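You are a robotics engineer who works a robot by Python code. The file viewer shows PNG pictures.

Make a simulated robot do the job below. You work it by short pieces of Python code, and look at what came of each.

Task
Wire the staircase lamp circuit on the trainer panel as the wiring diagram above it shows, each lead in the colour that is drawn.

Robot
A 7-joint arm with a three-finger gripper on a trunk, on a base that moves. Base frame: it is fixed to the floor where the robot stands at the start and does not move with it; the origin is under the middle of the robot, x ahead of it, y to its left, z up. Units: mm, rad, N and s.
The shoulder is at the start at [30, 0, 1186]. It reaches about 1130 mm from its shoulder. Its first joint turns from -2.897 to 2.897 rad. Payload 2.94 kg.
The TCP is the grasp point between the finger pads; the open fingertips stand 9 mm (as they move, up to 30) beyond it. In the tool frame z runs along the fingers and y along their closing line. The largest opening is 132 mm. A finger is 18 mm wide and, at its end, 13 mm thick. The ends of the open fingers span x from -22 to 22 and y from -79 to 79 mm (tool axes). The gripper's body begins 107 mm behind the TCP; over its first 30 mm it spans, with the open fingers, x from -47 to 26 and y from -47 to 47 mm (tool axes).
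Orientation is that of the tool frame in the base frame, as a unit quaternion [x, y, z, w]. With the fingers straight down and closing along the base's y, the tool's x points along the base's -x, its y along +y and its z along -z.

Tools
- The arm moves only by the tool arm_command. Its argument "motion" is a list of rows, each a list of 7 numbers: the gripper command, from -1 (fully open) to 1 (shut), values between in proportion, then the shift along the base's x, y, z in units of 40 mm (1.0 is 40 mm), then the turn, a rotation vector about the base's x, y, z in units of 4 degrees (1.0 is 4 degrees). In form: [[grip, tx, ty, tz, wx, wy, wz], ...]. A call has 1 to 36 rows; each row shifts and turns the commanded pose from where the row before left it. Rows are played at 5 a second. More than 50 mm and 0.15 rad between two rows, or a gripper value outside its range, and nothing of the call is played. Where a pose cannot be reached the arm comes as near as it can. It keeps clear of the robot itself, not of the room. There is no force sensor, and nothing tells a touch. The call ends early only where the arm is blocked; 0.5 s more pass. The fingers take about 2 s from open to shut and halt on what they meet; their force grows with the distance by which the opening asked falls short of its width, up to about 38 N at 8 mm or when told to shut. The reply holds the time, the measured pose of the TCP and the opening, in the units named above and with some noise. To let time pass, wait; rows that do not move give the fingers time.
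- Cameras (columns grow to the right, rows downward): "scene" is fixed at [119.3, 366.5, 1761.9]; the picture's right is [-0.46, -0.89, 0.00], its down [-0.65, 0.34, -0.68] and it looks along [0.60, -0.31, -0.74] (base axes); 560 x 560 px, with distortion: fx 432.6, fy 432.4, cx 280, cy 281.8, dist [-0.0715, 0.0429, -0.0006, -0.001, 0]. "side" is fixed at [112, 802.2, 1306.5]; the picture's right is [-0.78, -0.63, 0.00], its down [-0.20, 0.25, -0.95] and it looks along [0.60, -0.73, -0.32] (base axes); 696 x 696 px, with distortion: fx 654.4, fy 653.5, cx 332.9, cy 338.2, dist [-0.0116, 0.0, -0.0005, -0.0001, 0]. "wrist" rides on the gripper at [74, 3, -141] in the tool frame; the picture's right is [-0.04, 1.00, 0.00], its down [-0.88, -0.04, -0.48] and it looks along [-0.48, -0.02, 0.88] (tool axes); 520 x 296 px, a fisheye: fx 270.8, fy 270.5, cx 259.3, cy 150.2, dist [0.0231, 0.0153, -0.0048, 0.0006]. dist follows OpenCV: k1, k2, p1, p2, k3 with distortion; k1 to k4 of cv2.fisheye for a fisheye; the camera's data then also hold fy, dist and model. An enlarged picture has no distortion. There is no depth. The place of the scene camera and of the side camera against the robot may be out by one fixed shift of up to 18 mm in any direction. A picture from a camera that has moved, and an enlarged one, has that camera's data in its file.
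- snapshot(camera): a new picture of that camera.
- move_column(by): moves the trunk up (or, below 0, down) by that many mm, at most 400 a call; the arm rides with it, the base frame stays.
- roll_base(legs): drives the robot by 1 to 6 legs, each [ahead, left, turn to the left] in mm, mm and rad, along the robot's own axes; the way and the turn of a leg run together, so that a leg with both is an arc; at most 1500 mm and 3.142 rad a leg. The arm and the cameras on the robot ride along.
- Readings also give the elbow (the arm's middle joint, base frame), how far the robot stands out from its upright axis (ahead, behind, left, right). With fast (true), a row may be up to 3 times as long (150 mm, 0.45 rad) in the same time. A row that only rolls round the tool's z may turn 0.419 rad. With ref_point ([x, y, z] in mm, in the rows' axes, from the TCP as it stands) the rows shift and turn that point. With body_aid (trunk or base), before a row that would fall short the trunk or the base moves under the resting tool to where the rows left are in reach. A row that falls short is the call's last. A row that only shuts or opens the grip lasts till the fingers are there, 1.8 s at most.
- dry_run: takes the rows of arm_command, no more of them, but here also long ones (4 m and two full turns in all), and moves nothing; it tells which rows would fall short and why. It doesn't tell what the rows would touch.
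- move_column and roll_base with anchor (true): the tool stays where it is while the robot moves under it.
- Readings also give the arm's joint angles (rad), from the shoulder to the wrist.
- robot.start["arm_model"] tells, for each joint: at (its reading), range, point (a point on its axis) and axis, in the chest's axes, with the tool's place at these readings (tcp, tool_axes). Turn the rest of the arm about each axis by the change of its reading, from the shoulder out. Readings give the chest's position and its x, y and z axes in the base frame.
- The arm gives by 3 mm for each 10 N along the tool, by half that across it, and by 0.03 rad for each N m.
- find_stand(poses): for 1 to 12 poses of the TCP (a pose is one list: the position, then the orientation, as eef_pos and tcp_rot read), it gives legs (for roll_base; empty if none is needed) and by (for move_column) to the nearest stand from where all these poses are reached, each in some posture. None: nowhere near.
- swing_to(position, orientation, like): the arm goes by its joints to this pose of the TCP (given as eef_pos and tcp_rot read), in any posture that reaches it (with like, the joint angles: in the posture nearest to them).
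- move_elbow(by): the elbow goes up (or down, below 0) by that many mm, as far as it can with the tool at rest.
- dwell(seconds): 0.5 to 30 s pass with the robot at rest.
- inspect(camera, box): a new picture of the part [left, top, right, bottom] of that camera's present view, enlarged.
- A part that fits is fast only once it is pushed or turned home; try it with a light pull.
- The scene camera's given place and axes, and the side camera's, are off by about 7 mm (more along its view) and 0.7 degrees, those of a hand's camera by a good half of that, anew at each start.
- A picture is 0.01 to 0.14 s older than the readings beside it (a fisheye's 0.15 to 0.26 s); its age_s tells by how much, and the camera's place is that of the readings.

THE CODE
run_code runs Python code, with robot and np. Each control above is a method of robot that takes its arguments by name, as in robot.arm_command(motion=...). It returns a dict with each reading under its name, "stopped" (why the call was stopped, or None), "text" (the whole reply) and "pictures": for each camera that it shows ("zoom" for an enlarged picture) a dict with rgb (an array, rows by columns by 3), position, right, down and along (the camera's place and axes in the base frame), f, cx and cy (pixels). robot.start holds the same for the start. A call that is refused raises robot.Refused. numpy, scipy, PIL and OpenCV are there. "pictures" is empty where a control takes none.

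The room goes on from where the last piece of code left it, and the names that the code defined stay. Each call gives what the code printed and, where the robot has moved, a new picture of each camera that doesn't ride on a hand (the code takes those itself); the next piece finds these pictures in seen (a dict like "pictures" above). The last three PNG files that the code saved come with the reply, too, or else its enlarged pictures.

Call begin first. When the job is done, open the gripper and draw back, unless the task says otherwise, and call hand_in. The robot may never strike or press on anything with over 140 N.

Request:
begin()

```text
The code runs in /workdir/runs/start0.
clock: 0.0
eef_pos: [441.0, -232.3, 1197.6]
tcp_rot: [0.0, 1.0, 0.0, 0.0]
grip_width: 132.0
joint angles: [0.517, -0.047, 0.281, 1.808, 0.002, 1.098, -0.518]
elbow: [99.8, -40.8, 1616.7]
trunk travel left (down, up): [-250.0, 290.0]
robot x, y, heading: [-1.6, -0.5, 0.002]
stands out: [503.0, 270.0, 273.0, 320.0]
chest position: [3.9, -1.2, 1185.0]
chest axes: [[1.0, 0.0, -0.003], [0.0, 1.0, 0.0004], [0.003, -0.0004, 1.0]]
at 0 s; pictures: scene, side
```

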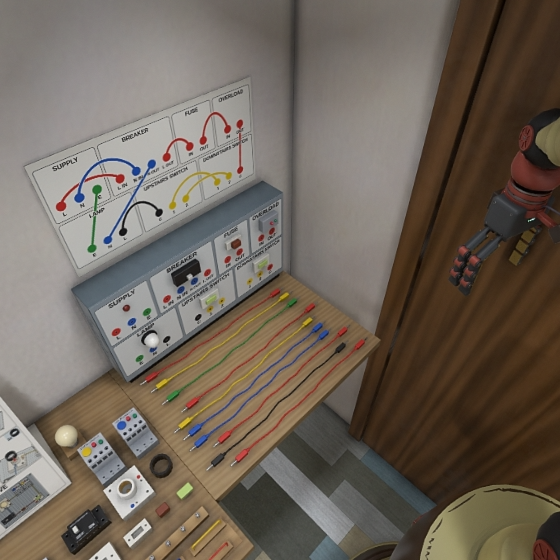

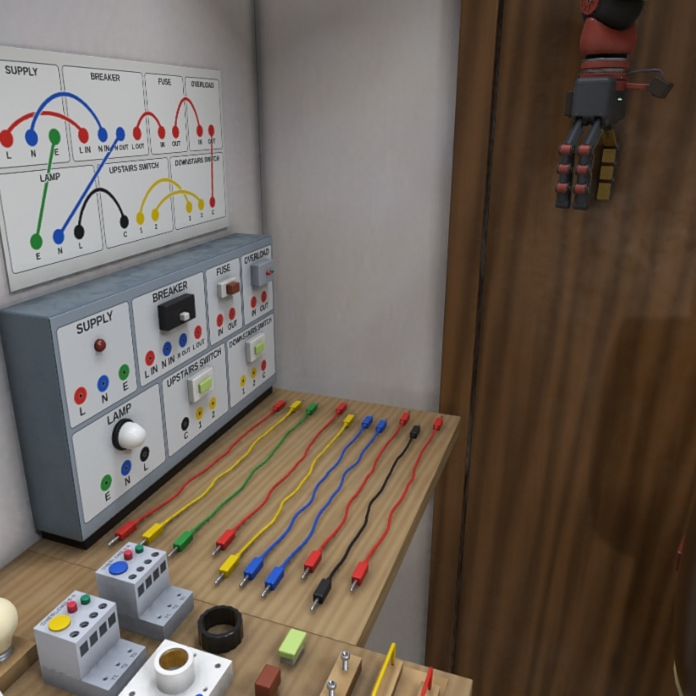

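```python
import json
print(robot.start.keys())
print(robot.start['arm_model'])
for k,p in robot.start['pictures'].items():
    print(k,{a:b for a,b in p.items() if a!='rgb'})
r=robot.inspect(camera='side',box=[0,40,240,280])
r=robot.inspect(camera='scene',box=[20,60,280,290])
r=robot.inspect(camera='side',box=[20,230,300,540])
```

```text
dict_keys(['stopped', 'text', 'clock', 'eef_pos', 'tcp_rot', 'grip_width', 'joint angles', 'elbow', 'trunk travel left (down, up)', 'robot x, y, heading', 'stands out', 'chest position', 'chest axes', 'pictures', 'arm_model'])
{'at': [0.51714, -0.04747, 0.28065, 1.80816, 0.00105, 1.09834, -0.51766], 'range': [[-2.86234, 2.86234], [-1.46608, 2.05949], [-0.45379, 1.65806], [0.03491, 2.56563], [-2.86234, 2.86234], [-2.00713, 2.00713], [-3.00197, 3.00197]], 'point': [[27.0, 0.5, -176.8], [26.5, 0.5, 1.2], [16.6, 5.9, 224.5], [96.0, -39.6, 432.7], [214.8, -107.1, 410.2], [432.7, -230.8, 283.6], [433.0, -230.9, 213.6]], 'axis': [[0.003, -0.0004, -1.0], [0.4943, 0.8693, 0.0011], [0.4943, 0.8693, 0.0011], [0.4943, 0.8693, 0.0011], [0.7761, -0.4408, -0.451], [0.4947, 0.869, 0.002], [0.005, -0.0005, -1.0]], 'slides': [False, False, False, False, False, False, False], 'tcp': [434.0, -231.0, 15.6], 'tool_axes': [[-1.0, -0.0001, -0.005], [-0.0001, 1.0, -0.0005], [0.005, -0.0005, -1.0]]}
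scene {'position': array([ 119.3,  366.5, 1761.9]), 'right': array([-0.4572, -0.8894,  0.    ]), 'down': array([-0.654 ,  0.3362, -0.6776]), 'along': array([ 0.6027, -0.3098, -0.7354]), 'f': 432.6, 'cx': 280.0, 'cy': 281.8, 'fy': 432.4, 'dist': array([-0.0715,  0.0429, -0.0006, -0.001 ,  0.    ]), 'model': 'radial', 'age_s': 0.058}
wrist {'position': array([ 366.7, -228.6, 1337.8]), 'right': array([ 4.430e-02,  9.991e-01, -9.000e-04]), 'down': array([ 0.8791, -0.0384,  0.4752]), 'along': array([ 0.4747, -0.0218, -0.8799]), 'f': 270.8, 'cx': 259.3, 'cy': 150.2, 'fy': 270.5, 'dist': array([ 0.0231,  0.0153, -0.0048,  0.0006]), 'model': 'fisheye', 'age_s': 0.245}
side {'position': array([ 112. ,  802.2, 1306.5]), 'right': array([-0.7753, -0.6316,  0.    ]), 'down': array([-0.2011,  0.2468, -0.948 ]), 'along': array([ 0.5988, -0.7349, -0.3183]), 'f': 654.4, 'cx': 332.9, 'cy': 338.2, 'fy': 653.5, 'dist': array([-0.0116,  0.    , -0.0005, -0.0001,  0.    ]), 'model': 'radial', 'age_s': 0.091}
at 0 s; pictures: 002_zoom.png, 003_zoom.png, 004_zoom.png
```

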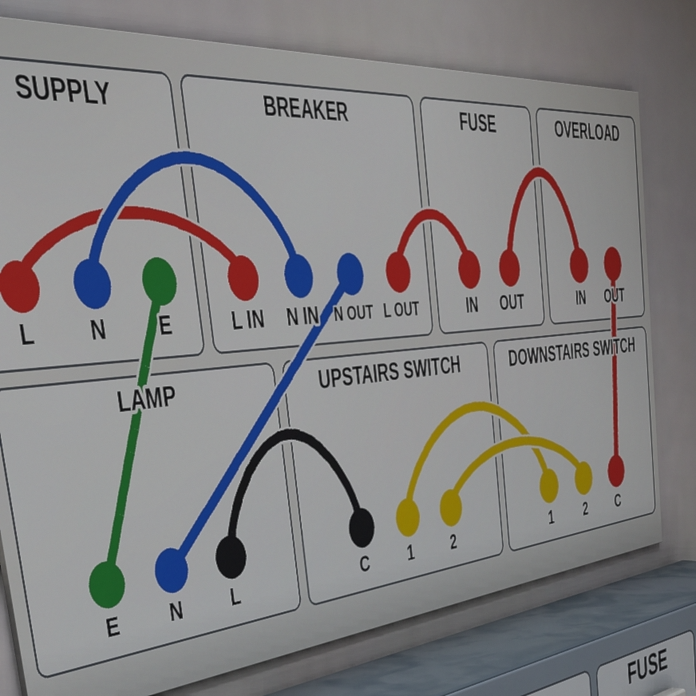

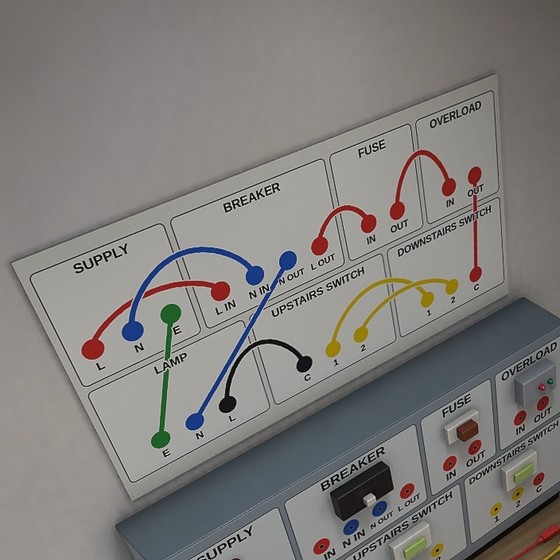

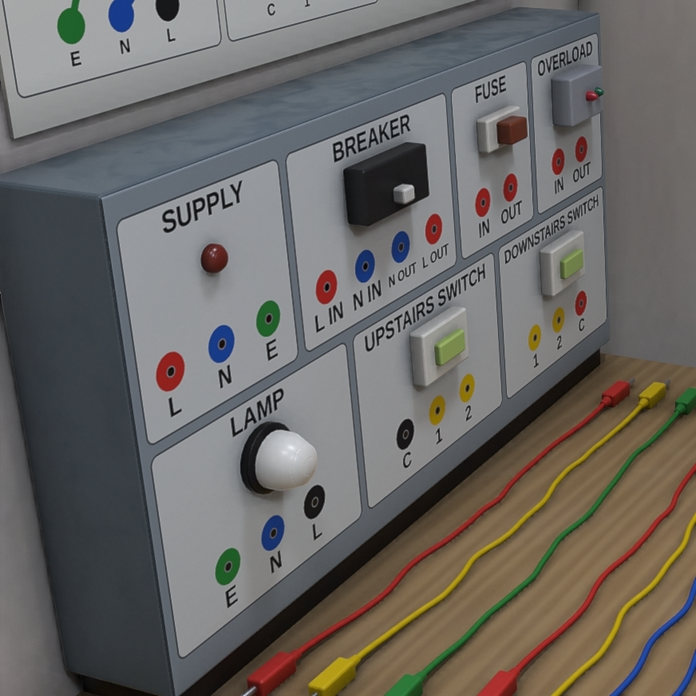

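```python
r=robot.inspect(camera='side',box=[110,140,235,265])
r=robot.inspect(camera='side',box=[90,470,400,640])
r=robot.inspect(camera='side',box=[250,350,470,490])
```

```text
at 0 s; pictures: 005_zoom.png, 006_zoom.png, 007_zoom.png
```

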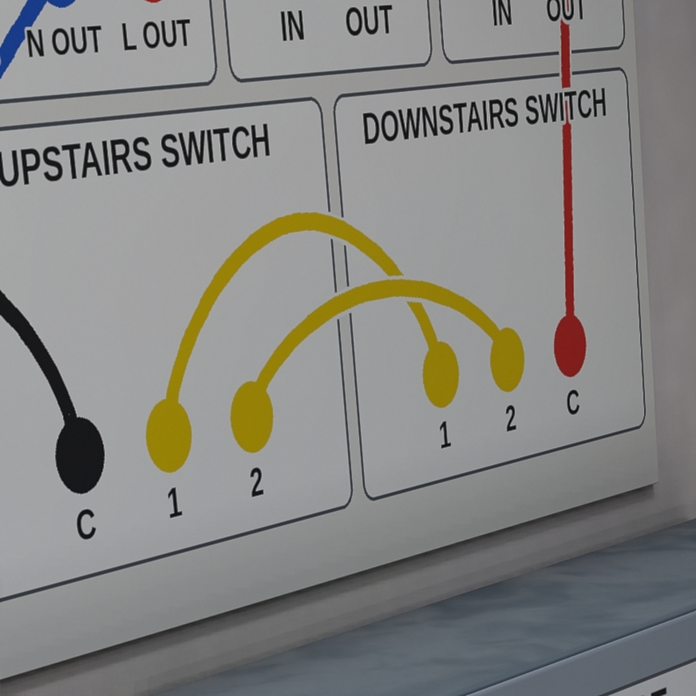

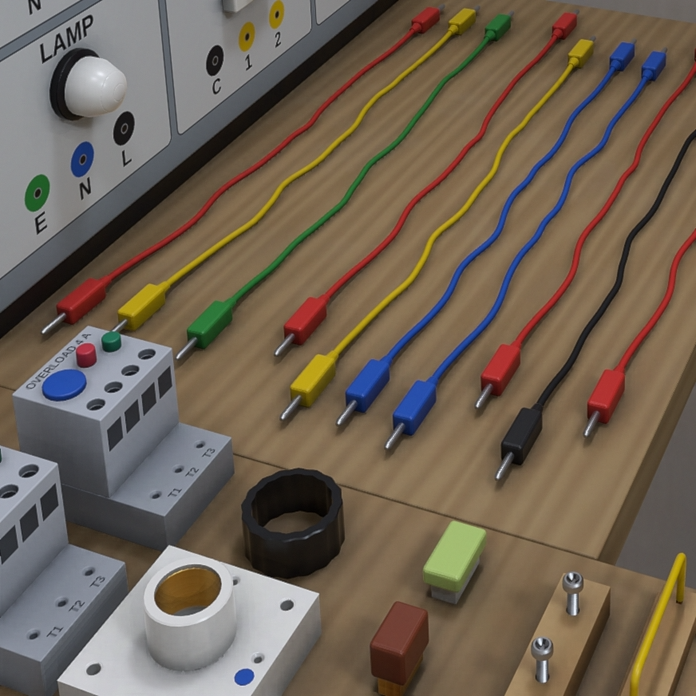

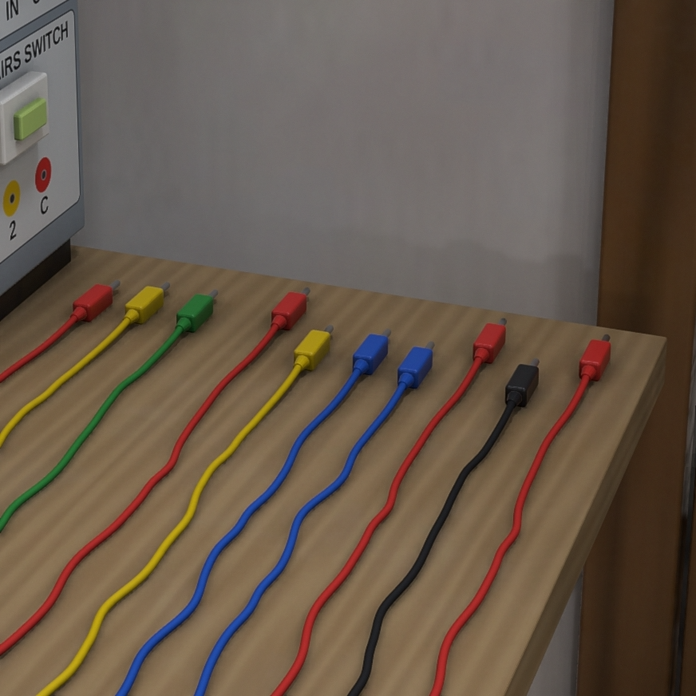

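```python
import cv2
from PIL import Image, ImageDraw
from scipy.spatial.transform import Rotation as Rot
np.set_printoptions(precision=2,suppress=True,linewidth=150)
def Kof(p): return np.array([[p['f'],0,p['cx']],[0,p.get('fy',p['f']),p['cy']],[0,0,1.]])
def camR(p):
    R=np.array([p['right'],p['down'],p['along']],float).T
    u,s,vt=np.linalg.svd(R); return u@vt
def undist(p,uv):
    uv=np.array(uv,float).reshape(-1,1,2)
    d=p.get('dist',None)
    if d is None: 
        return (uv.reshape(-1,2)-[p['cx'],p['cy']])/[p['f'],p.get('fy',p['f'])]
    if p.get('model')=='fisheye':
        return cv2.fisheye.undistortPoints(uv,Kof(p),np.array(d,float)).reshape(-1,2)
    return cv2.undistortPoints(uv,Kof(p),np.array(d,float)).reshape(-1,2)
def ray(p,uv):
    n=undist(p,uv)[0]; d=camR(p)@np.array([n[0],n[1],1.]); return np.array(p['position'],float),d/np.linalg.norm(d)
def proj(p,X):
    X=np.array(X,float).reshape(-1,3); Xc=(X-p['position'])@camR(p)
    d=p.get('dist',None)
    if d is None: return Xc[:,:2]/Xc[:,2:]*[p['f'],p.get('fy',p['f'])]+[p['cx'],p['cy']]
    if p.get('model')=='fisheye':
        return cv2.fisheye.projectPoints(Xc.reshape(-1,1,3),np.zeros(3),np.zeros(3),Kof(p),np.array(d,float))[0].reshape(-1,2)
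    return cv2.projectPoints(Xc,np.zeros(3),np.zeros(3),Kof(p),np.array(d,float))[0].reshape(-1,2)
def tri(rays):
    A=np.zeros((3,3));b=np.zeros(3)
    for o,d in rays:
        M=np.eye(3)-np.outer(d,d);A+=M;b+=M@o
    X=np.linalg.solve(A,b)
    return X,[float(np.linalg.norm(np.cross(X-o,d))) for o,d in rays]
def onplane(r,p0,n):
    o,d=r; n=np.array(n,float); return o+d*((np.array(p0,float)-o)@n)/(d@n)
S=robot.start['pictures']
pairs={'supL':((116,332),(80,396)),'supE':((147,313),(124,372)),'LIN':((166,299),(149,358)),'LOUT':((207,273),(197,332)),'ovOUT':((272,233),(264,297)),
'lampE':((140,359),(106,483)),'upC':((198,316),(185,424)),'dnC':((269,267),(264,364)),
'r0L':((151,377),(127,527)),'r0R':((275,293),(279,405)),'r9L':((241,455),(360,571)),'r9R':((360,344),(437,423)),'corner':((380,340),(460,416)),'topL':((72,290),(0,311)),'topFL':((93,313),(48,321)),'topFR':((281,190),(272,236))}
for k,(a,b) in pairs.items():
    print(k,*tri([ray(S['scene'],a),ray(S['side'],b)]))
Image.fromarray(S['wrist']['rgb']).resize((1040,592)).save('w.png')
```

```text
supL [787.82 436.86 992.57] [6.534011404371916, 6.534011404371739]
supE [809.18 360.93 994.02] [7.6553083539044575, 7.655308353904633]
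LIN [829.34 308.81 993.95] [6.884900020151761, 6.884900020151582]
LOUT [866.35 193.16 993.93] [8.14425738867181, 8.144257388671734]
ovOUT [928.94 -16.33 994.51] [9.971623193097097, 9.97162319309718]
lampE [792.49 414.2  862.23] [7.840554661288932, 7.8405546612885795]
upC [854.71 239.29 860.64] [6.636116461306998, 6.636116461306877]
dnC [926.54  -5.41 868.97] [7.930335927375729, 7.930335927375885]
r0L [771.27 405.57 801.47] [7.085890277196718, 7.08589027719672]
r0R [886.78  -3.14 797.01] [9.229119172472588, 9.229119172472828]
r9L [488.03 280.3  797.6 ] [6.680427480743223, 6.680427480743336]
r9R [ 620.2  -125.89  795.74] [9.860520098262597, 9.860520098262782]
corner [ 607.07 -184.16  792.09] [9.27401535320433, 9.274015353204502]
topL [ 847.56  486.65 1097.44] [6.162110756058443, 6.16211075605821]
topFL [ 776.14  463.41 1091.33] [11.567236119813638, 11.567236119814048]
topFR [ 956.01  -62.42 1099.09] [4.660320330503856, 4.660320330504135]
at 0 s; pictures: w.png
```

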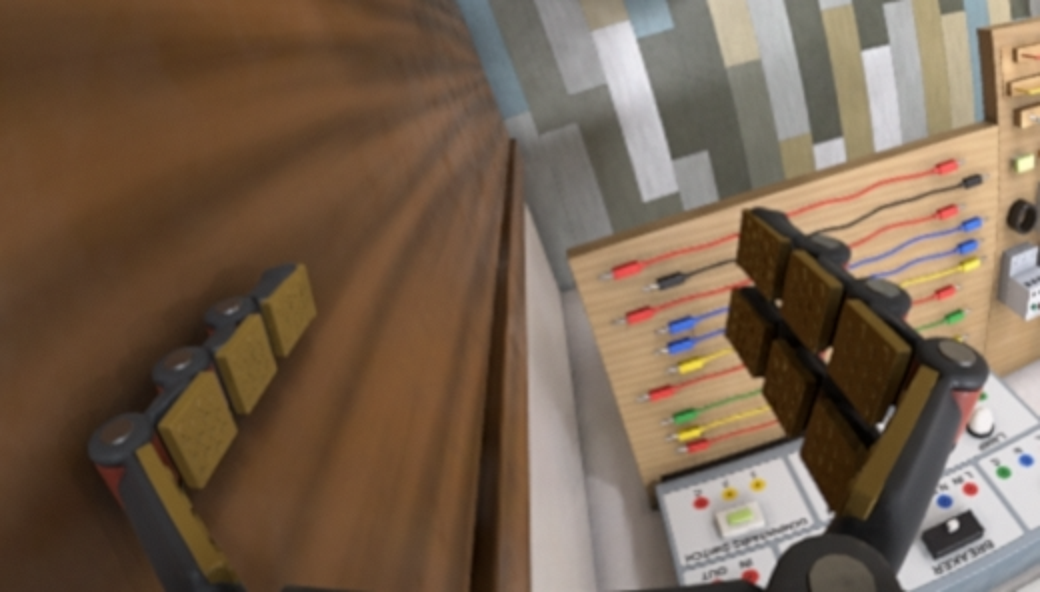

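```python
YAW=np.radians(17.3)
def setframe(y):
    global YAW,U,V,Z,PF
    YAW=y;U=np.array([np.cos(y),np.sin(y),0]);V=np.array([-np.sin(y),np.cos(y),0]);Z=np.array([0,0,1.]);PF=np.array([U,V,Z]).T
setframe(YAW)
def W(u,v=None,z=None):
    return PF@(np.array(u,float) if v is None else np.array([u,v,z],float))
def P(X): return np.array(X,float)@PF
def toolR(a,head=0,roll=0):
    # a: angle of fingers below horizontal (90 = down); head: heading rel. to panel normal; roll: about the heading axis
    a=np.radians(a)
    z=np.array([np.cos(a),0,-np.sin(a)]);y=np.array([0,1.,0]);x=np.cross(y,z)
    R=np.array([x,y,z]).T
    return PF@Rot.from_euler('z',head,degrees=True).as_matrix()@Rot.from_euler('x',roll,degrees=True).as_matrix()@R
ST={'r':robot.start,'g':-1.0}
def upd(r):
    ST['r']=r
    if r.get('stopped'): print('STOPPED',r['stopped'])
    return r
def pose(r=None):
    r=r or ST['r']; return np.array(r['eef_pos'],float),Rot.from_quat(r['tcp_rot']).as_matrix()
def rows_to(p0,R0,p1,R1,g,step=30,rstep=0.12):
    rv=Rot.from_matrix(R1@R0.T).as_rotvec(); d=p1-p0
    n=int(max(1,np.ceil(np.linalg.norm(d)/step),np.ceil(np.linalg.norm(rv)/rstep)))
    return [[g]+list(d/n/40)+list(np.degrees(rv)/n/4) for _ in range(n)]
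def play(rows):
    for i in range(0,len(rows),36):
        r=upd(robot.arm_command(motion=[[float(x) for x in q] for q in rows[i:i+36]]))
        if r.get('stopped'): break
    return r
def show():
    p,R=pose(); r=ST['r']
    print('t',r['clock'],'tcp(uvz)',P(p),'zaxis',P(R[:,2]).round(3),'grip',r['grip_width'],'q',r['joint angles'],'elbow',r['elbow'],'trunk',r['trunk travel left (down, up)'])
p,R=pose()
rows=rows_to(p,R,W(600,-65,1100),toolR(60),-1)
print(robot.dry_run(motion=rows)['text'])
r=play(rows);print(r['text']);show()
print(r['pictures'].keys())
w=robot.snapshot(camera='wrist');print(w['text'])
Image.fromarray(w['pictures']['wrist']['rgb']).resize((1040,592)).save('w.png')
```

```text
every row is in reach
clock: 4.1
eef_pos: [590.5, 115.9, 1101.0]
tcp_rot: [-0.148, 0.955, 0.038, 0.254]
grip_width: 132.0
joint angles: [-0.173, -0.073, 0.496, 1.929, 0.236, 0.279, -0.344]
elbow: [141.3, 16.2, 1598.1]
joints allow a turn about the tool's z of: [3.316, -2.618]
trunk travel left (down, up): [-250.0, 290.0]
robot x, y, heading: [-1.6, -0.5, 0.002]
stands out: [626.0, 270.0, 276.0, 270.0]
chest position: [4.2, 1.4, 1186.2]
chest axes: [[1.0, 0.0, -0.0032], [0.0, 1.0, -0.0014], [0.0032, 0.0014, 1.0]]
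t 4.1 tcp(uvz) [ 598.25  -64.94 1101.  ] zaxis [ 0.5   0.   -0.87] grip 132.0 q [-0.173, -0.073, 0.496, 1.929, 0.236, 0.279, -0.344] elbow [141.3, 16.2, 1598.1] trunk [-250.0, 290.0]
dict_keys([])
taken
at 4 s; pictures: scene, side, w.png
```

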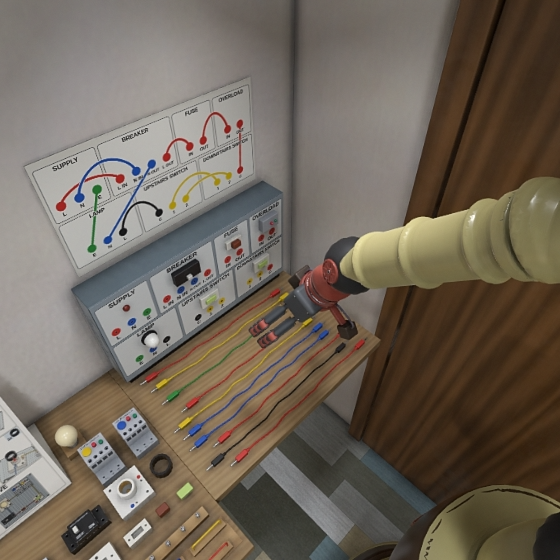

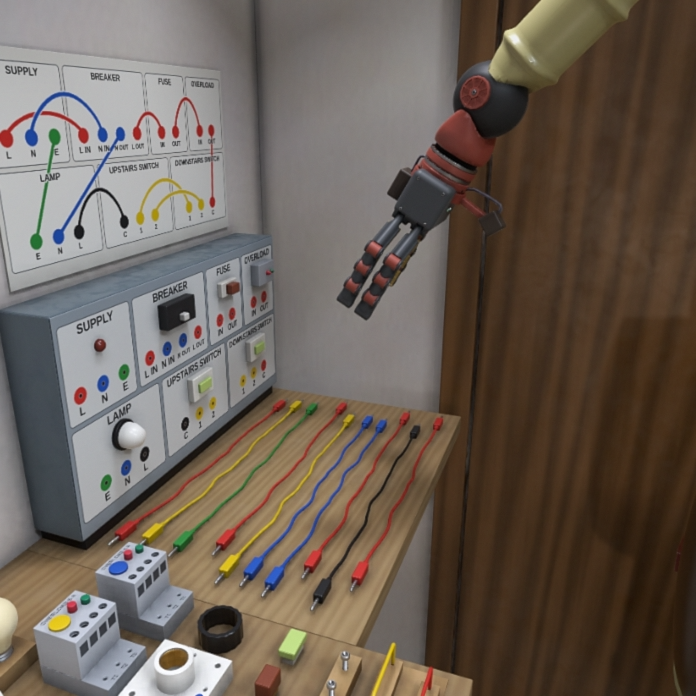

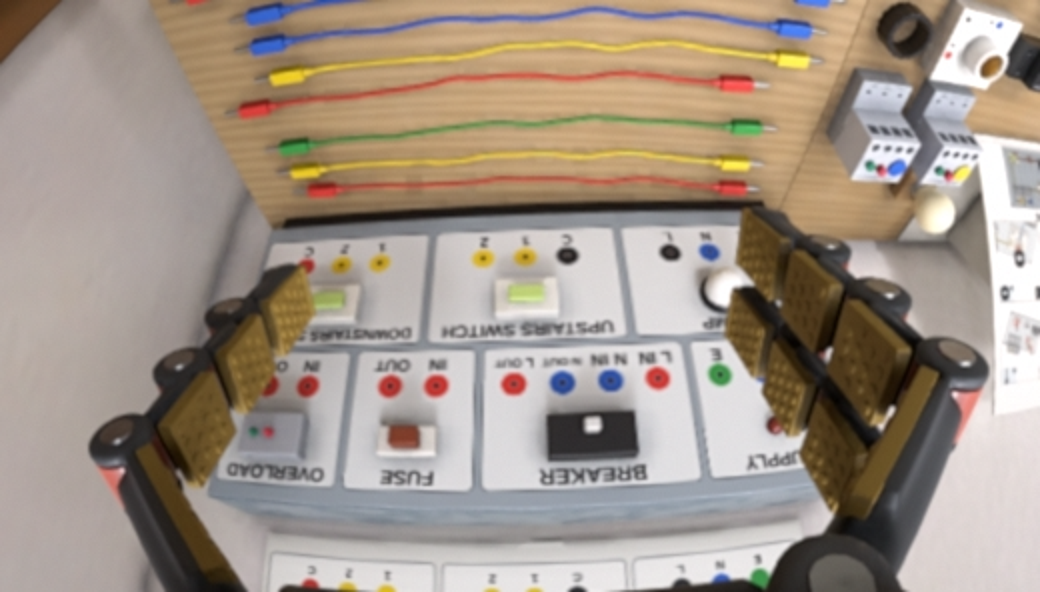

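```python
def gw(w): return float(np.clip(1-2*w/132,-1,1))
def grip(w=None,g=None,n=1):
    g=gw(w) if g is None else g
    ST['g']=g
    return play([[g,0,0,0,0,0,0]]*n)
def snap(c='wrist'):
    r=robot.snapshot(camera=c); return r['pictures'][c]
def zoom(c,box):
    r=robot.inspect(camera=c,box=[int(round(b)) for b in box]); return r['pictures']['zoom']
r=grip(14,n=3);show()
z1=zoom('side',[310,200,450,340])
print({a:b for a,b in z1.items() if a!='rgb'},z1['rgb'].shape)
z2=zoom('wrist',[160,60,360,260])
print({a:b for a,b in z2.items() if a!='rgb'},z2['rgb'].shape)
z3=zoom('scene',[230,270,330,370])
r=robot.snapshot(camera='wrist');print(r.keys())
```

```text
t 6.6 tcp(uvz) [ 598.    -64.76 1099.3 ] zaxis [ 0.5  -0.   -0.87] grip 14.3 q [-0.175, -0.072, 0.494, 1.932, 0.229, 0.272, -0.332] elbow [143.9, 20.3, 1595.7] trunk [-250.0, 290.0]
{'position': array([ 112. ,  802.2, 1306.5]), 'right': array([-0.78, -0.63,  0.  ]), 'down': array([-0.2 ,  0.25, -0.95]), 'along': array([ 0.6 , -0.73, -0.32]), 'f': 3247.2, 'cx': 114.0, 'cy': 687.0, 'age_s': 0.048} (696, 696, 3)
{'position': array([ 461.7,   79.9, 1184.3]), 'right': array([-0.26,  0.97,  0.02]), 'down': array([0.51, 0.12, 0.85]), 'along': array([ 0.82,  0.23, -0.52]), 'f': 638.1, 'cx': 257.7, 'cy': 232.1, 'age_s': 0.235} (520, 520, 3)
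dict_keys(['stopped', 'text', 'taken', 'pictures'])
at 7 s; pictures: scene, side, 013_zoom.png, 014_zoom.png, 015_zoom.png
```

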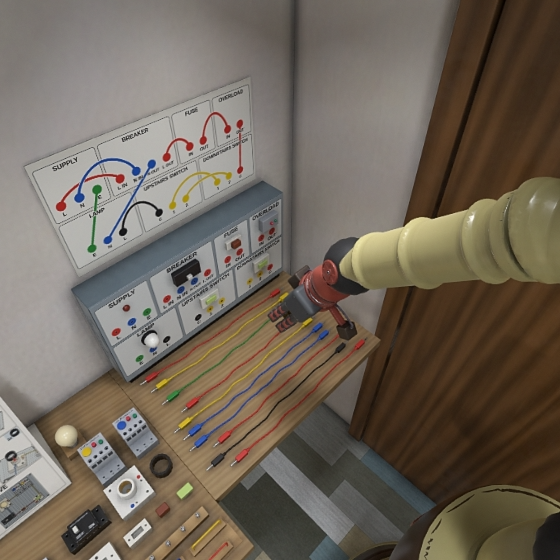

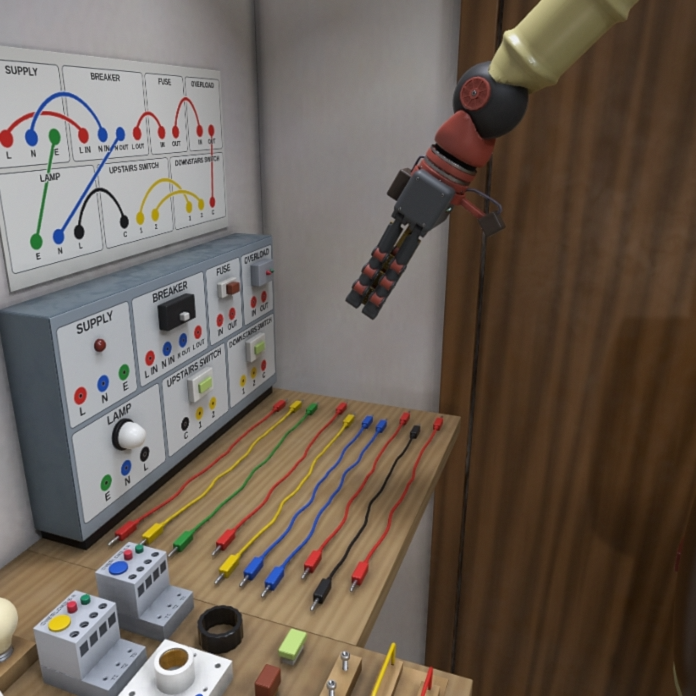

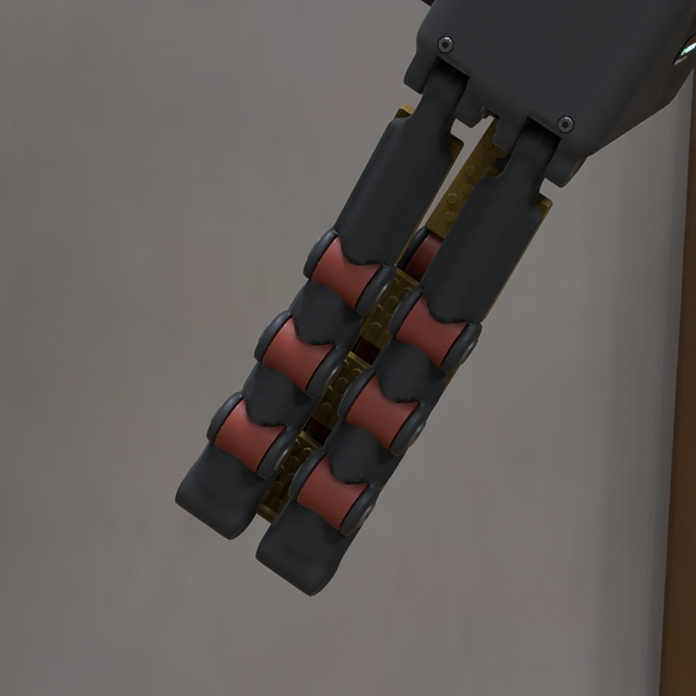

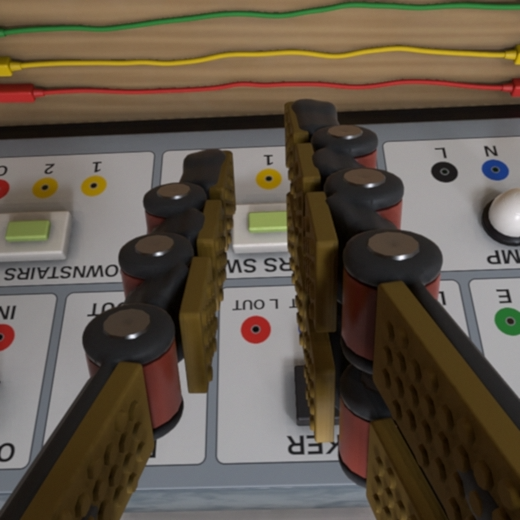

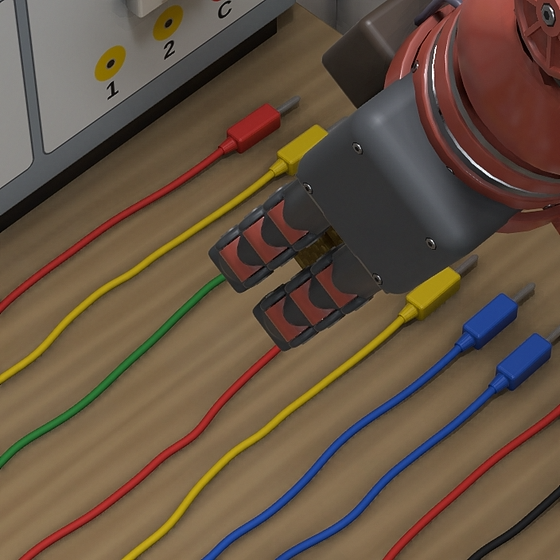

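```python
import time
np.set_printoptions(precision=3,suppress=True,linewidth=170)
for i in range(5):
    t=time.time()
    r=upd(robot.dwell(seconds=0.5));t1=time.time();w=snap();t2=time.time()
    p,R=pose()
    print(r['clock'],p,r['tcp_rot'],r['joint angles'],(w['position']-p)@R,w['along']@R,w['right']@R,round(t1-t,2),round(t2-t1,2))
print(w['position'],repr(w['along']))
for i in range(3):
    r=play([[ST['g'],0,0,0,0,0,0]]);print(r['clock'],r['eef_pos'],r['tcp_rot'],r['joint angles'])
```

```text
7.1 [ 590.3  116.  1099.3] [-0.145, 0.955, 0.037, 0.256] [-0.175, -0.072, 0.494, 1.932, 0.229, 0.272, -0.332] [  73.009    3.208 -140.265] [-0.475 -0.021  0.88 ] [-0.044  0.999 -0.   ] 0.33 1.16
7.6 [ 590.3  116.  1099.3] [-0.145, 0.955, 0.037, 0.256] [-0.175, -0.072, 0.494, 1.932, 0.229, 0.272, -0.332] [  73.009    3.208 -140.265] [-0.475 -0.021  0.88 ] [-0.044  0.999 -0.   ] 0.28 1.07
8.1 [ 590.3  115.9 1099.3] [-0.145, 0.955, 0.037, 0.256] [-0.175, -0.072, 0.494, 1.932, 0.229, 0.272, -0.332] [  72.983    3.303 -140.25 ] [-0.475 -0.021  0.88 ] [-0.044  0.999 -0.   ] 0.28 1.01
8.6 [ 590.2  115.9 1099.2] [-0.145, 0.955, 0.037, 0.256] [-0.175, -0.072, 0.494, 1.932, 0.229, 0.272, -0.332] [  72.933    3.303 -140.337] [-0.475 -0.021  0.88 ] [-0.044  0.999 -0.   ] 0.27 1.12
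9.2 [ 590.3  116.  1099.3] [-0.145, 0.955, 0.037, 0.256] [-0.175, -0.072, 0.494, 1.932, 0.229, 0.272, -0.332] [  73.009    3.208 -140.265] [-0.475 -0.021  0.88 ] [-0.044  0.999 -0.   ] 0.34 1.08
[ 461.9   79.9 1184.3] array([ 0.82 ,  0.23 , -0.524])
9.4 [590.3, 116.0, 1099.3] [-0.145, 0.955, 0.037, 0.256] [-0.175, -0.072, 0.494, 1.932, 0.229, 0.272, -0.332]
9.7 [590.3, 116.0, 1099.3] [-0.145, 0.955, 0.037, 0.256] [-0.175, -0.072, 0.494, 1.932, 0.229, 0.272, -0.332]
10.0 [590.3, 116.0, 1099.3] [-0.145, 0.955, 0.037, 0.256] [-0.175, -0.072, 0.494, 1.932, 0.229, 0.272, -0.332]
at 10 s; pictures: scene, side
```

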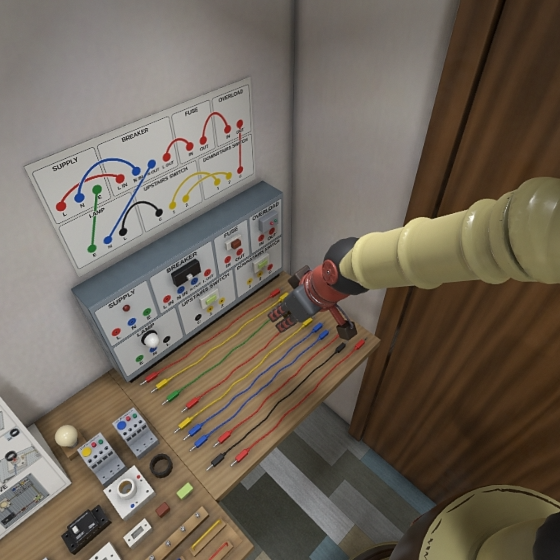

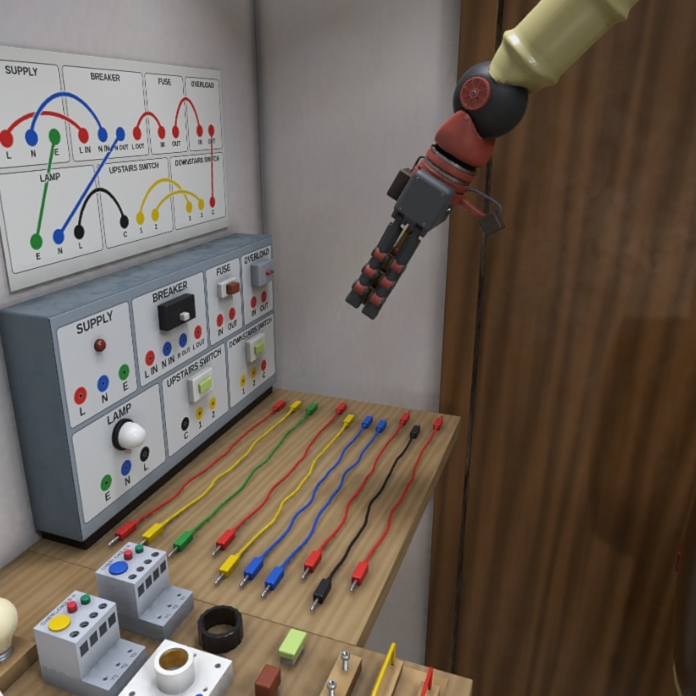

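```python
side_px={'supL':(80,396),'supN':(103,383),'supE':(124,372),'LIN':(149,358),'NIN':(166,349),'NOUT':(182,341),'LOUT':(197,332),'fIN':(220,318),'fOUT':(232,312),'oIN':(253,302),'oOUT':(264,297),
'lampE':(106,483),'lampN':(126,468),'lampL':(144,454),'upC':(185,424),'up1':(199,413),'up2':(213,403),'dn1':(243,381),'dn2':(254,372),'dnC':(264,364)}
COL=dict(supL='r',supN='b',supE='g',LIN='r',NIN='b',NOUT='b',LOUT='r',fIN='r',fOUT='r',oIN='r',oOUT='r',lampE='g',lampN='b',lampL='k',upC='k',up1='y',up2='y',dn1='y',dn2='y',dnC='r')
SK={k:onplane(ray(S['side'],v),W(883,0,0),U) for k,v in side_px.items()}
for k in SK: print(k,P(SK[k]))
def goto(p1,R1,g=None,step=30,rstep=0.12,fix=0,tol=0.4):
    g=ST['g'] if g is None else g; ST['g']=g
    p,R=pose(); r=play(rows_to(p,R,np.array(p1,float),R1,g,step,rstep))
    for i in range(fix):
        p,R=pose()
        if r.get('stopped') or (np.linalg.norm(p-p1)<tol and Rot.from_matrix(R1@R.T).magnitude()<0.005): break
        r=play(rows_to(p,R,np.array(p1,float),R1,g,step,rstep))
    return r
goto(W(740,-30,960),toolR(45),g=-1);show()
upd(robot.dwell(seconds=0.6));show()
w=snap()
im=Image.fromarray(w['rgb']).resize((1040,592));d=ImageDraw.Draw(im)
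for k in SK:
    x,y=proj(w,SK[k])[0]*2; d.ellipse([x-3,y-3,x+3,y+3],outline='magenta')
im.save('w.png')
z=zoom('wrist',[210,100,300,190]);Image.fromarray(z['rgb']).save('z.png')
```

```text
supL [883.    189.409 998.345]
supN [883.    149.542 999.537]
supE [883.    110.068 999.595]
LIN [ 883.      58.239 1000.913]
NIN [ 883.      19.801 1001.155]
NOUT [ 883.     -19.058 1000.709]
LOUT [ 883.     -58.493 1002.551]
fIN [ 883.    -124.791 1005.972]
fOUT [ 883.    -162.32  1005.749]
oIN [ 883.    -233.99  1004.444]
oOUT [ 883.    -274.983 1003.264]
lampE [883.    165.731 868.611]
lampN [883.    126.528 869.369]
lampL [883.     88.297 870.822]
upC [883.    -10.295 871.621]
up1 [883.    -48.576 873.156]
up2 [883.    -89.329 873.119]
dn1 [ 883.    -187.179  874.068]
dn2 [ 883.    -227.304  876.2  ]
dnC [ 883.    -265.929  877.905]
t 12.1 tcp(uvz) [740.805 -28.276 962.7  ] zaxis [ 0.707  0.002 -0.707] grip 131.5 q [-0.264, -0.173, 1.56, 0.935, 0.806, 0.044, -0.836] elbow [213.1, 50.1, 1404.6] trunk [-250.0, 290.0]
t 12.7 tcp(uvz) [742.337 -27.392 963.3  ] zaxis [ 0.708  0.002 -0.706] grip 131.5 q [-0.264, -0.173, 1.562, 0.932, 0.806, 0.044, -0.836] elbow [213.1, 50.1, 1404.6] trunk [-250.0, 290.0]
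at 13 s; pictures: scene, side, w.png, z.png
```

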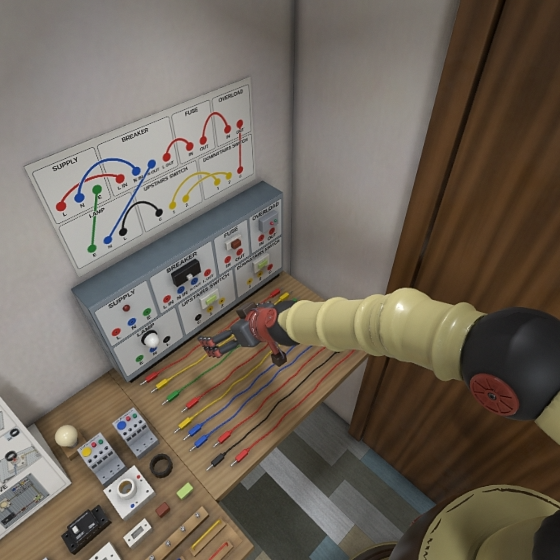

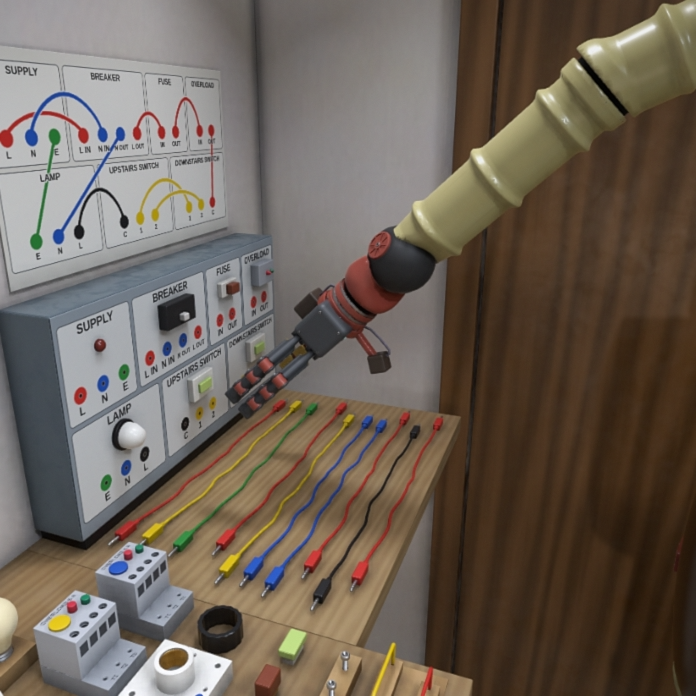

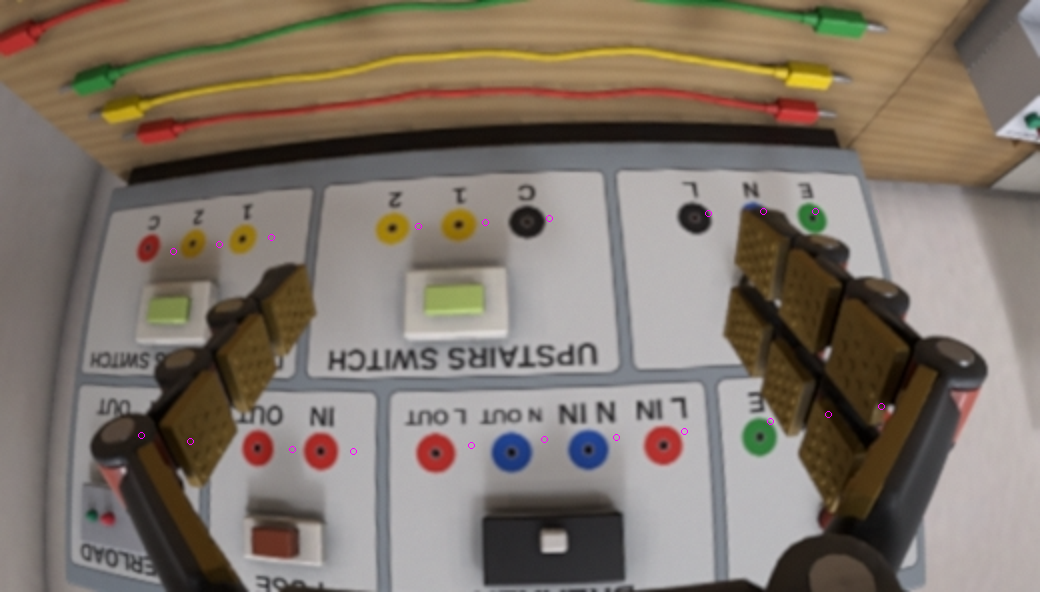

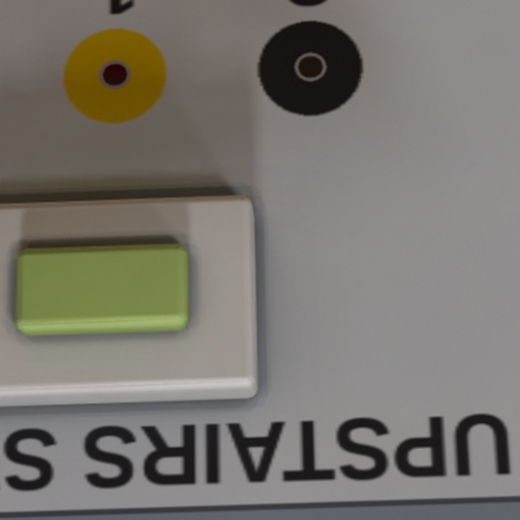

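```python
from scipy.optimize import least_squares
from scipy import ndimage as ndi
for k in SK:
    q=P(SK[k]); SK[k]=W(883,183+(q[1]-189.4)*475/464.4,996 if q[2]>950 else 866)
def cmask(rgb,c):
    hsv=cv2.cvtColor(np.ascontiguousarray(rgb),cv2.COLOR_RGB2HSV).astype(int);h,s,v=hsv[...,0],hsv[...,1],hsv[...,2]
    if c=='r': return ((h<7)|(h>170))&(s>120)&(v>45)
    if c=='b': return (h>100)&(h<125)&(s>110)&(v>40)
    if c=='g': return (h>52)&(h<85)&(s>90)&(v>30)
    if c=='y': return (h>20)&(h<33)&(s>160)&(v>70)
    if c=='k': return (v<62)&(s<150)
def rays(p,uv):
    n=undist(p,uv); d=np.c_[n,np.ones(len(n))]@camR(p).T
    return d/np.linalg.norm(d,axis=1)[:,None]
def toplane(p,uv,p0,n):
    d=rays(p,uv);o=np.array(p['position'],float);n=np.array(n,float)
    return o+d*(((np.array(p0,float)-o)@n)/(d@n))[:,None]
def fitcircle(xy):
    A=np.c_[2*xy,np.ones(len(xy))];s=np.linalg.lstsq(A,(xy**2).sum(1),rcond=None)[0]
    c=s[:2];r=np.sqrt(s[2]+c@c);return c,r,np.linalg.norm(xy-c,axis=1)-r
def find_discs(z,keys=None,tol=14):
    out={}
    H,Wd=z['rgb'].shape[:2]
    for c in 'rbgyk':
        ks=[k for k in (keys or SK) if COL[k]==c]
        if not ks: continue
        m=cmask(cv2.GaussianBlur(z['rgb'],(0,0),0.8),c).astype(np.uint8)
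        cs,_=cv2.findContours(m,cv2.RETR_EXTERNAL,cv2.CHAIN_APPROX_NONE)
        for ct in cs:
            ct=ct[:,0].astype(float)
            if len(ct)<40 or ct.min()<1 or ct[:,0].max()>Wd-2 or ct[:,1].max()>H-2: continue
            u0=np.mean([P(SK[k])[0] for k in ks])
            X=P(toplane(z,ct,W(u0,0,0),U)); cc,r,res=fitcircle(X[:,1:])
            if not(8<r<12) or res.std()>0.3: continue
            C=W(u0,*cc);k=min(ks,key=lambda k:np.linalg.norm(SK[k]-C))
            if np.linalg.norm(SK[k]-C)<tol:
                xc=(C-z['position'])@camR(z); out[k]=(xc[:2]/xc[2],r,res.std())
    return out
OBS=[]
def collect(cam='wrist',size=110,keys=None):
    w=snap(cam);H,Wd=w['rgb'].shape[:2]
    todo={k:proj(w,SK[k])[0] for k in (keys or SK) if (SK[k]-w['position'])@w['along']>20}
    todo={k:v for k,v in todo.items() if 10<v[0]<Wd-10 and 10<v[1]<H-10}
    got={}
    while todo:
        k=min(todo,key=lambda k:todo[k][0]);x,y=todo[k]
        l=np.clip(x-20,0,Wd-size);t=np.clip(y-size/2,0,H-size)
        z=zoom(cam,[l,t,l+size,t+size])
        f=find_discs(z)
        for kk,v in f.items():
            if kk not in got:
                got[kk]=v;OBS.append(dict(cam=cam,k=kk,n=v[0],pos=np.array(z['position']),R=camR(z),r=v[1],view=ST.get('view',0)))
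        todo={kk:v for kk,v in todo.items() if kk!=k and kk not in got and not(l+18<v[0]<l+size-18 and t+18<v[1]<t+size-18)}
    ST['view']=ST.get('view',0)+1
    print(cam,len(got),{k:round(v[1],1) for k,v in got.items()})
collect()
for o in OBS:
    d=o['R']@np.r_[o['n'],1];print(o['k'],P(onplane((o['pos'],d),W(883,0,0),U)))
```

```text
wrist 15 {'fOUT': np.float64(10.4), 'dnC': np.float64(10.4), 'dn2': np.float64(10.2), 'dn1': np.float64(10.3), 'fIN': np.float64(10.5), 'LOUT': np.float64(10.6), 'up2': np.float64(10.5), 'up1': np.float64(10.5), 'upC': np.float64(10.5), 'LIN': np.float64(10.6), 'NOUT': np.float64(10.6), 'NIN': np.float64(10.6), 'lampE': np.float64(10.4), 'lampL': np.float64(10.4), 'supE': np.float64(10.5)}
fOUT [ 883.    -185.143 1006.261]
dnC [ 883.    -290.228  873.517]
dn2 [ 883.    -249.923  873.423]
dn1 [ 883.    -209.456  873.54 ]
fIN [ 883.   -144.31 1006.51]
LOUT [ 883.     -77.788 1006.84 ]
up2 [ 883.    -105.67   873.669]
up1 [883.    -64.8   873.717]
upC [883.    -23.83  873.678]
LIN [ 883.      45.624 1007.386]
NOUT [ 883.     -36.784 1006.962]
NIN [ 883.       4.396 1007.18 ]
lampE [883.    162.003 873.824]
lampL [883.     79.147 873.742]
supE [ 883.     102.643 1007.661]
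at 13 s; pictures: 042_zoom.png, 043_zoom.png, 044_zoom.png
```

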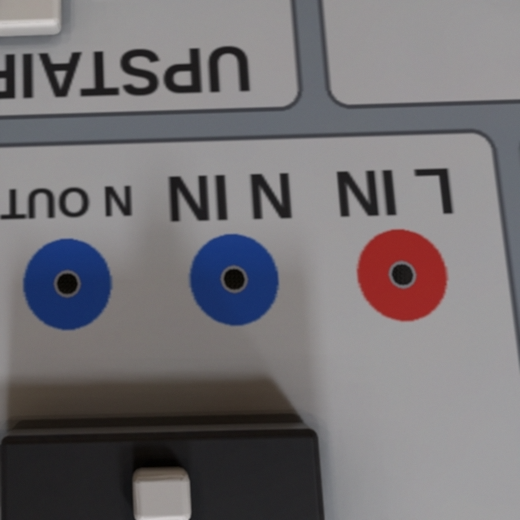

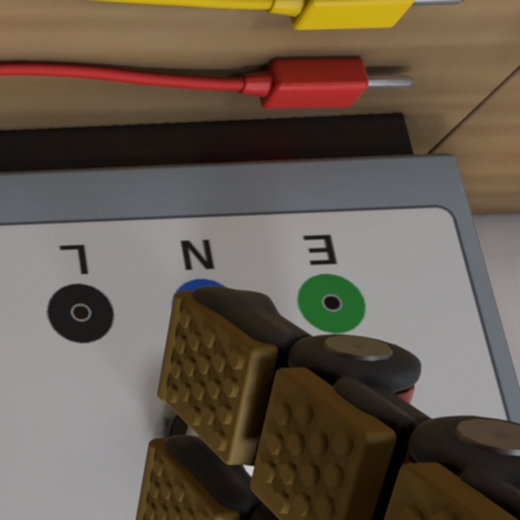

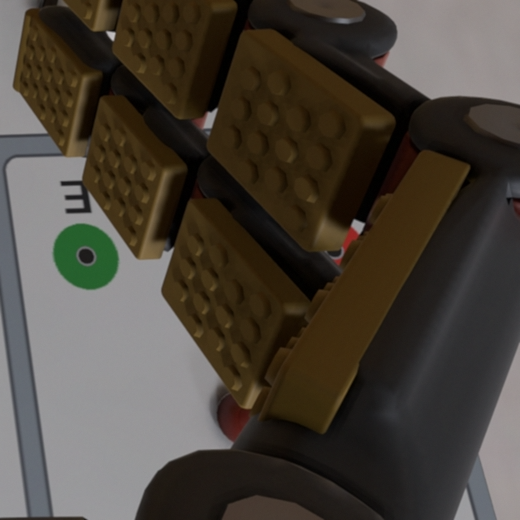

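```python
for k in SK:
    q=P(SK[k]); SK[k]=W(883,q[1]-2,1003 if q[2]>950 else 872)
goto(W(700,-30,1000),toolR(60))
r=upd(robot.move_column(by=-200,anchor=True));show()
import io,contextlib
for (pp,RR) in [((720,100,960),toolR(55,10,0)),((720,-180,960),toolR(55,-10,0)),((700,-60,1000),toolR(60,0,35))]:
    rows=rows_to(*pose(),W(pp),RR,-1)
    print(robot.dry_run(motion=rows)['text'])
    goto(W(pp),RR);upd(robot.dwell(seconds=1));show();collect()
Image.fromarray(snap()['rgb']).save('w.png')
```

```text
t 19.7 tcp(uvz) [701.273 -30.103 998.2  ] zaxis [ 0.496 -0.002 -0.868] grip 131.5 q [-0.26, 0.115, 0.321, 1.672, 0.042, 0.51, -0.073] elbow [181.4, 41.8, 1409.2] trunk [-60.0, 480.0]
every row is in reach
t 22.2 tcp(uvz) [717.108  99.763 958.8  ] zaxis [ 0.567  0.1   -0.818] grip 131.5 q [-0.452, 0.147, 0.382, 1.681, 0.051, 0.314, -0.056] elbow [192.0, 76.7, 1394.4] trunk [-66.0, 474.0]
wrist 14 {'up2': np.float64(10.1), 'dn1': np.float64(10.0), 'dn2': np.float64(10.1), 'fOUT': np.float64(10.3), 'fIN': np.float64(10.3), 'LIN': np.float64(10.5), 'NOUT': np.float64(10.5), 'NIN': np.float64(10.5), 'lampN': np.float64(10.5), 'lampE': np.float64(10.4), 'lampL': np.float64(10.5), 'supL': np.float64(10.6), 'supN': np.float64(10.6), 'supE': np.float64(10.5)}
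every row is in reach
t 25.8 tcp(uvz) [ 723.768 -180.496  959.8  ] zaxis [ 0.562 -0.097 -0.822] grip 131.5 q [-0.04, 0.185, 0.384, 1.614, 0.152, 0.351, -0.222] elbow [229.7, 8.6, 1388.3] trunk [-66.0, 474.0]
wrist 13 {'oOUT': np.float64(10.5), 'oIN': np.float64(10.5), 'dnC': np.float64(10.4), 'dn2': np.float64(10.3), 'dn1': np.float64(10.3), 'fOUT': np.float64(10.5), 'fIN': np.float64(10.5), 'up2': np.float64(10.3), 'LOUT': np.float64(10.4), 'lampN': np.float64(10.3), 'lampE': np.float64(10.2), 'lampL': np.float64(10.2), 'supE': np.float64(10.4)}
every row is in reach
t 28.6 tcp(uvz) [699.658 -57.146 998.9  ] zaxis [ 0.504  0.494 -0.709] grip 131.5 q [0.026, 0.141, 0.456, 1.552, 0.986, 0.855, -0.789] elbow [221.3, -5.7, 1383.0] trunk [-66.0, 474.0]
wrist 11 {'up2': np.float64(10.4), 'up1': np.float64(10.3), 'upC': np.float64(10.3), 'fIN': np.float64(10.5), 'LOUT': np.float64(10.5), 'NOUT': np.float64(10.4), 'lampN': np.float64(10.3), 'lampE': np.float64(10.1), 'lampL': np.float64(10.2), 'LIN': np.float64(10.4), 'NIN': np.float64(10.4)}
at 29 s; pictures: scene, side, w.png
```

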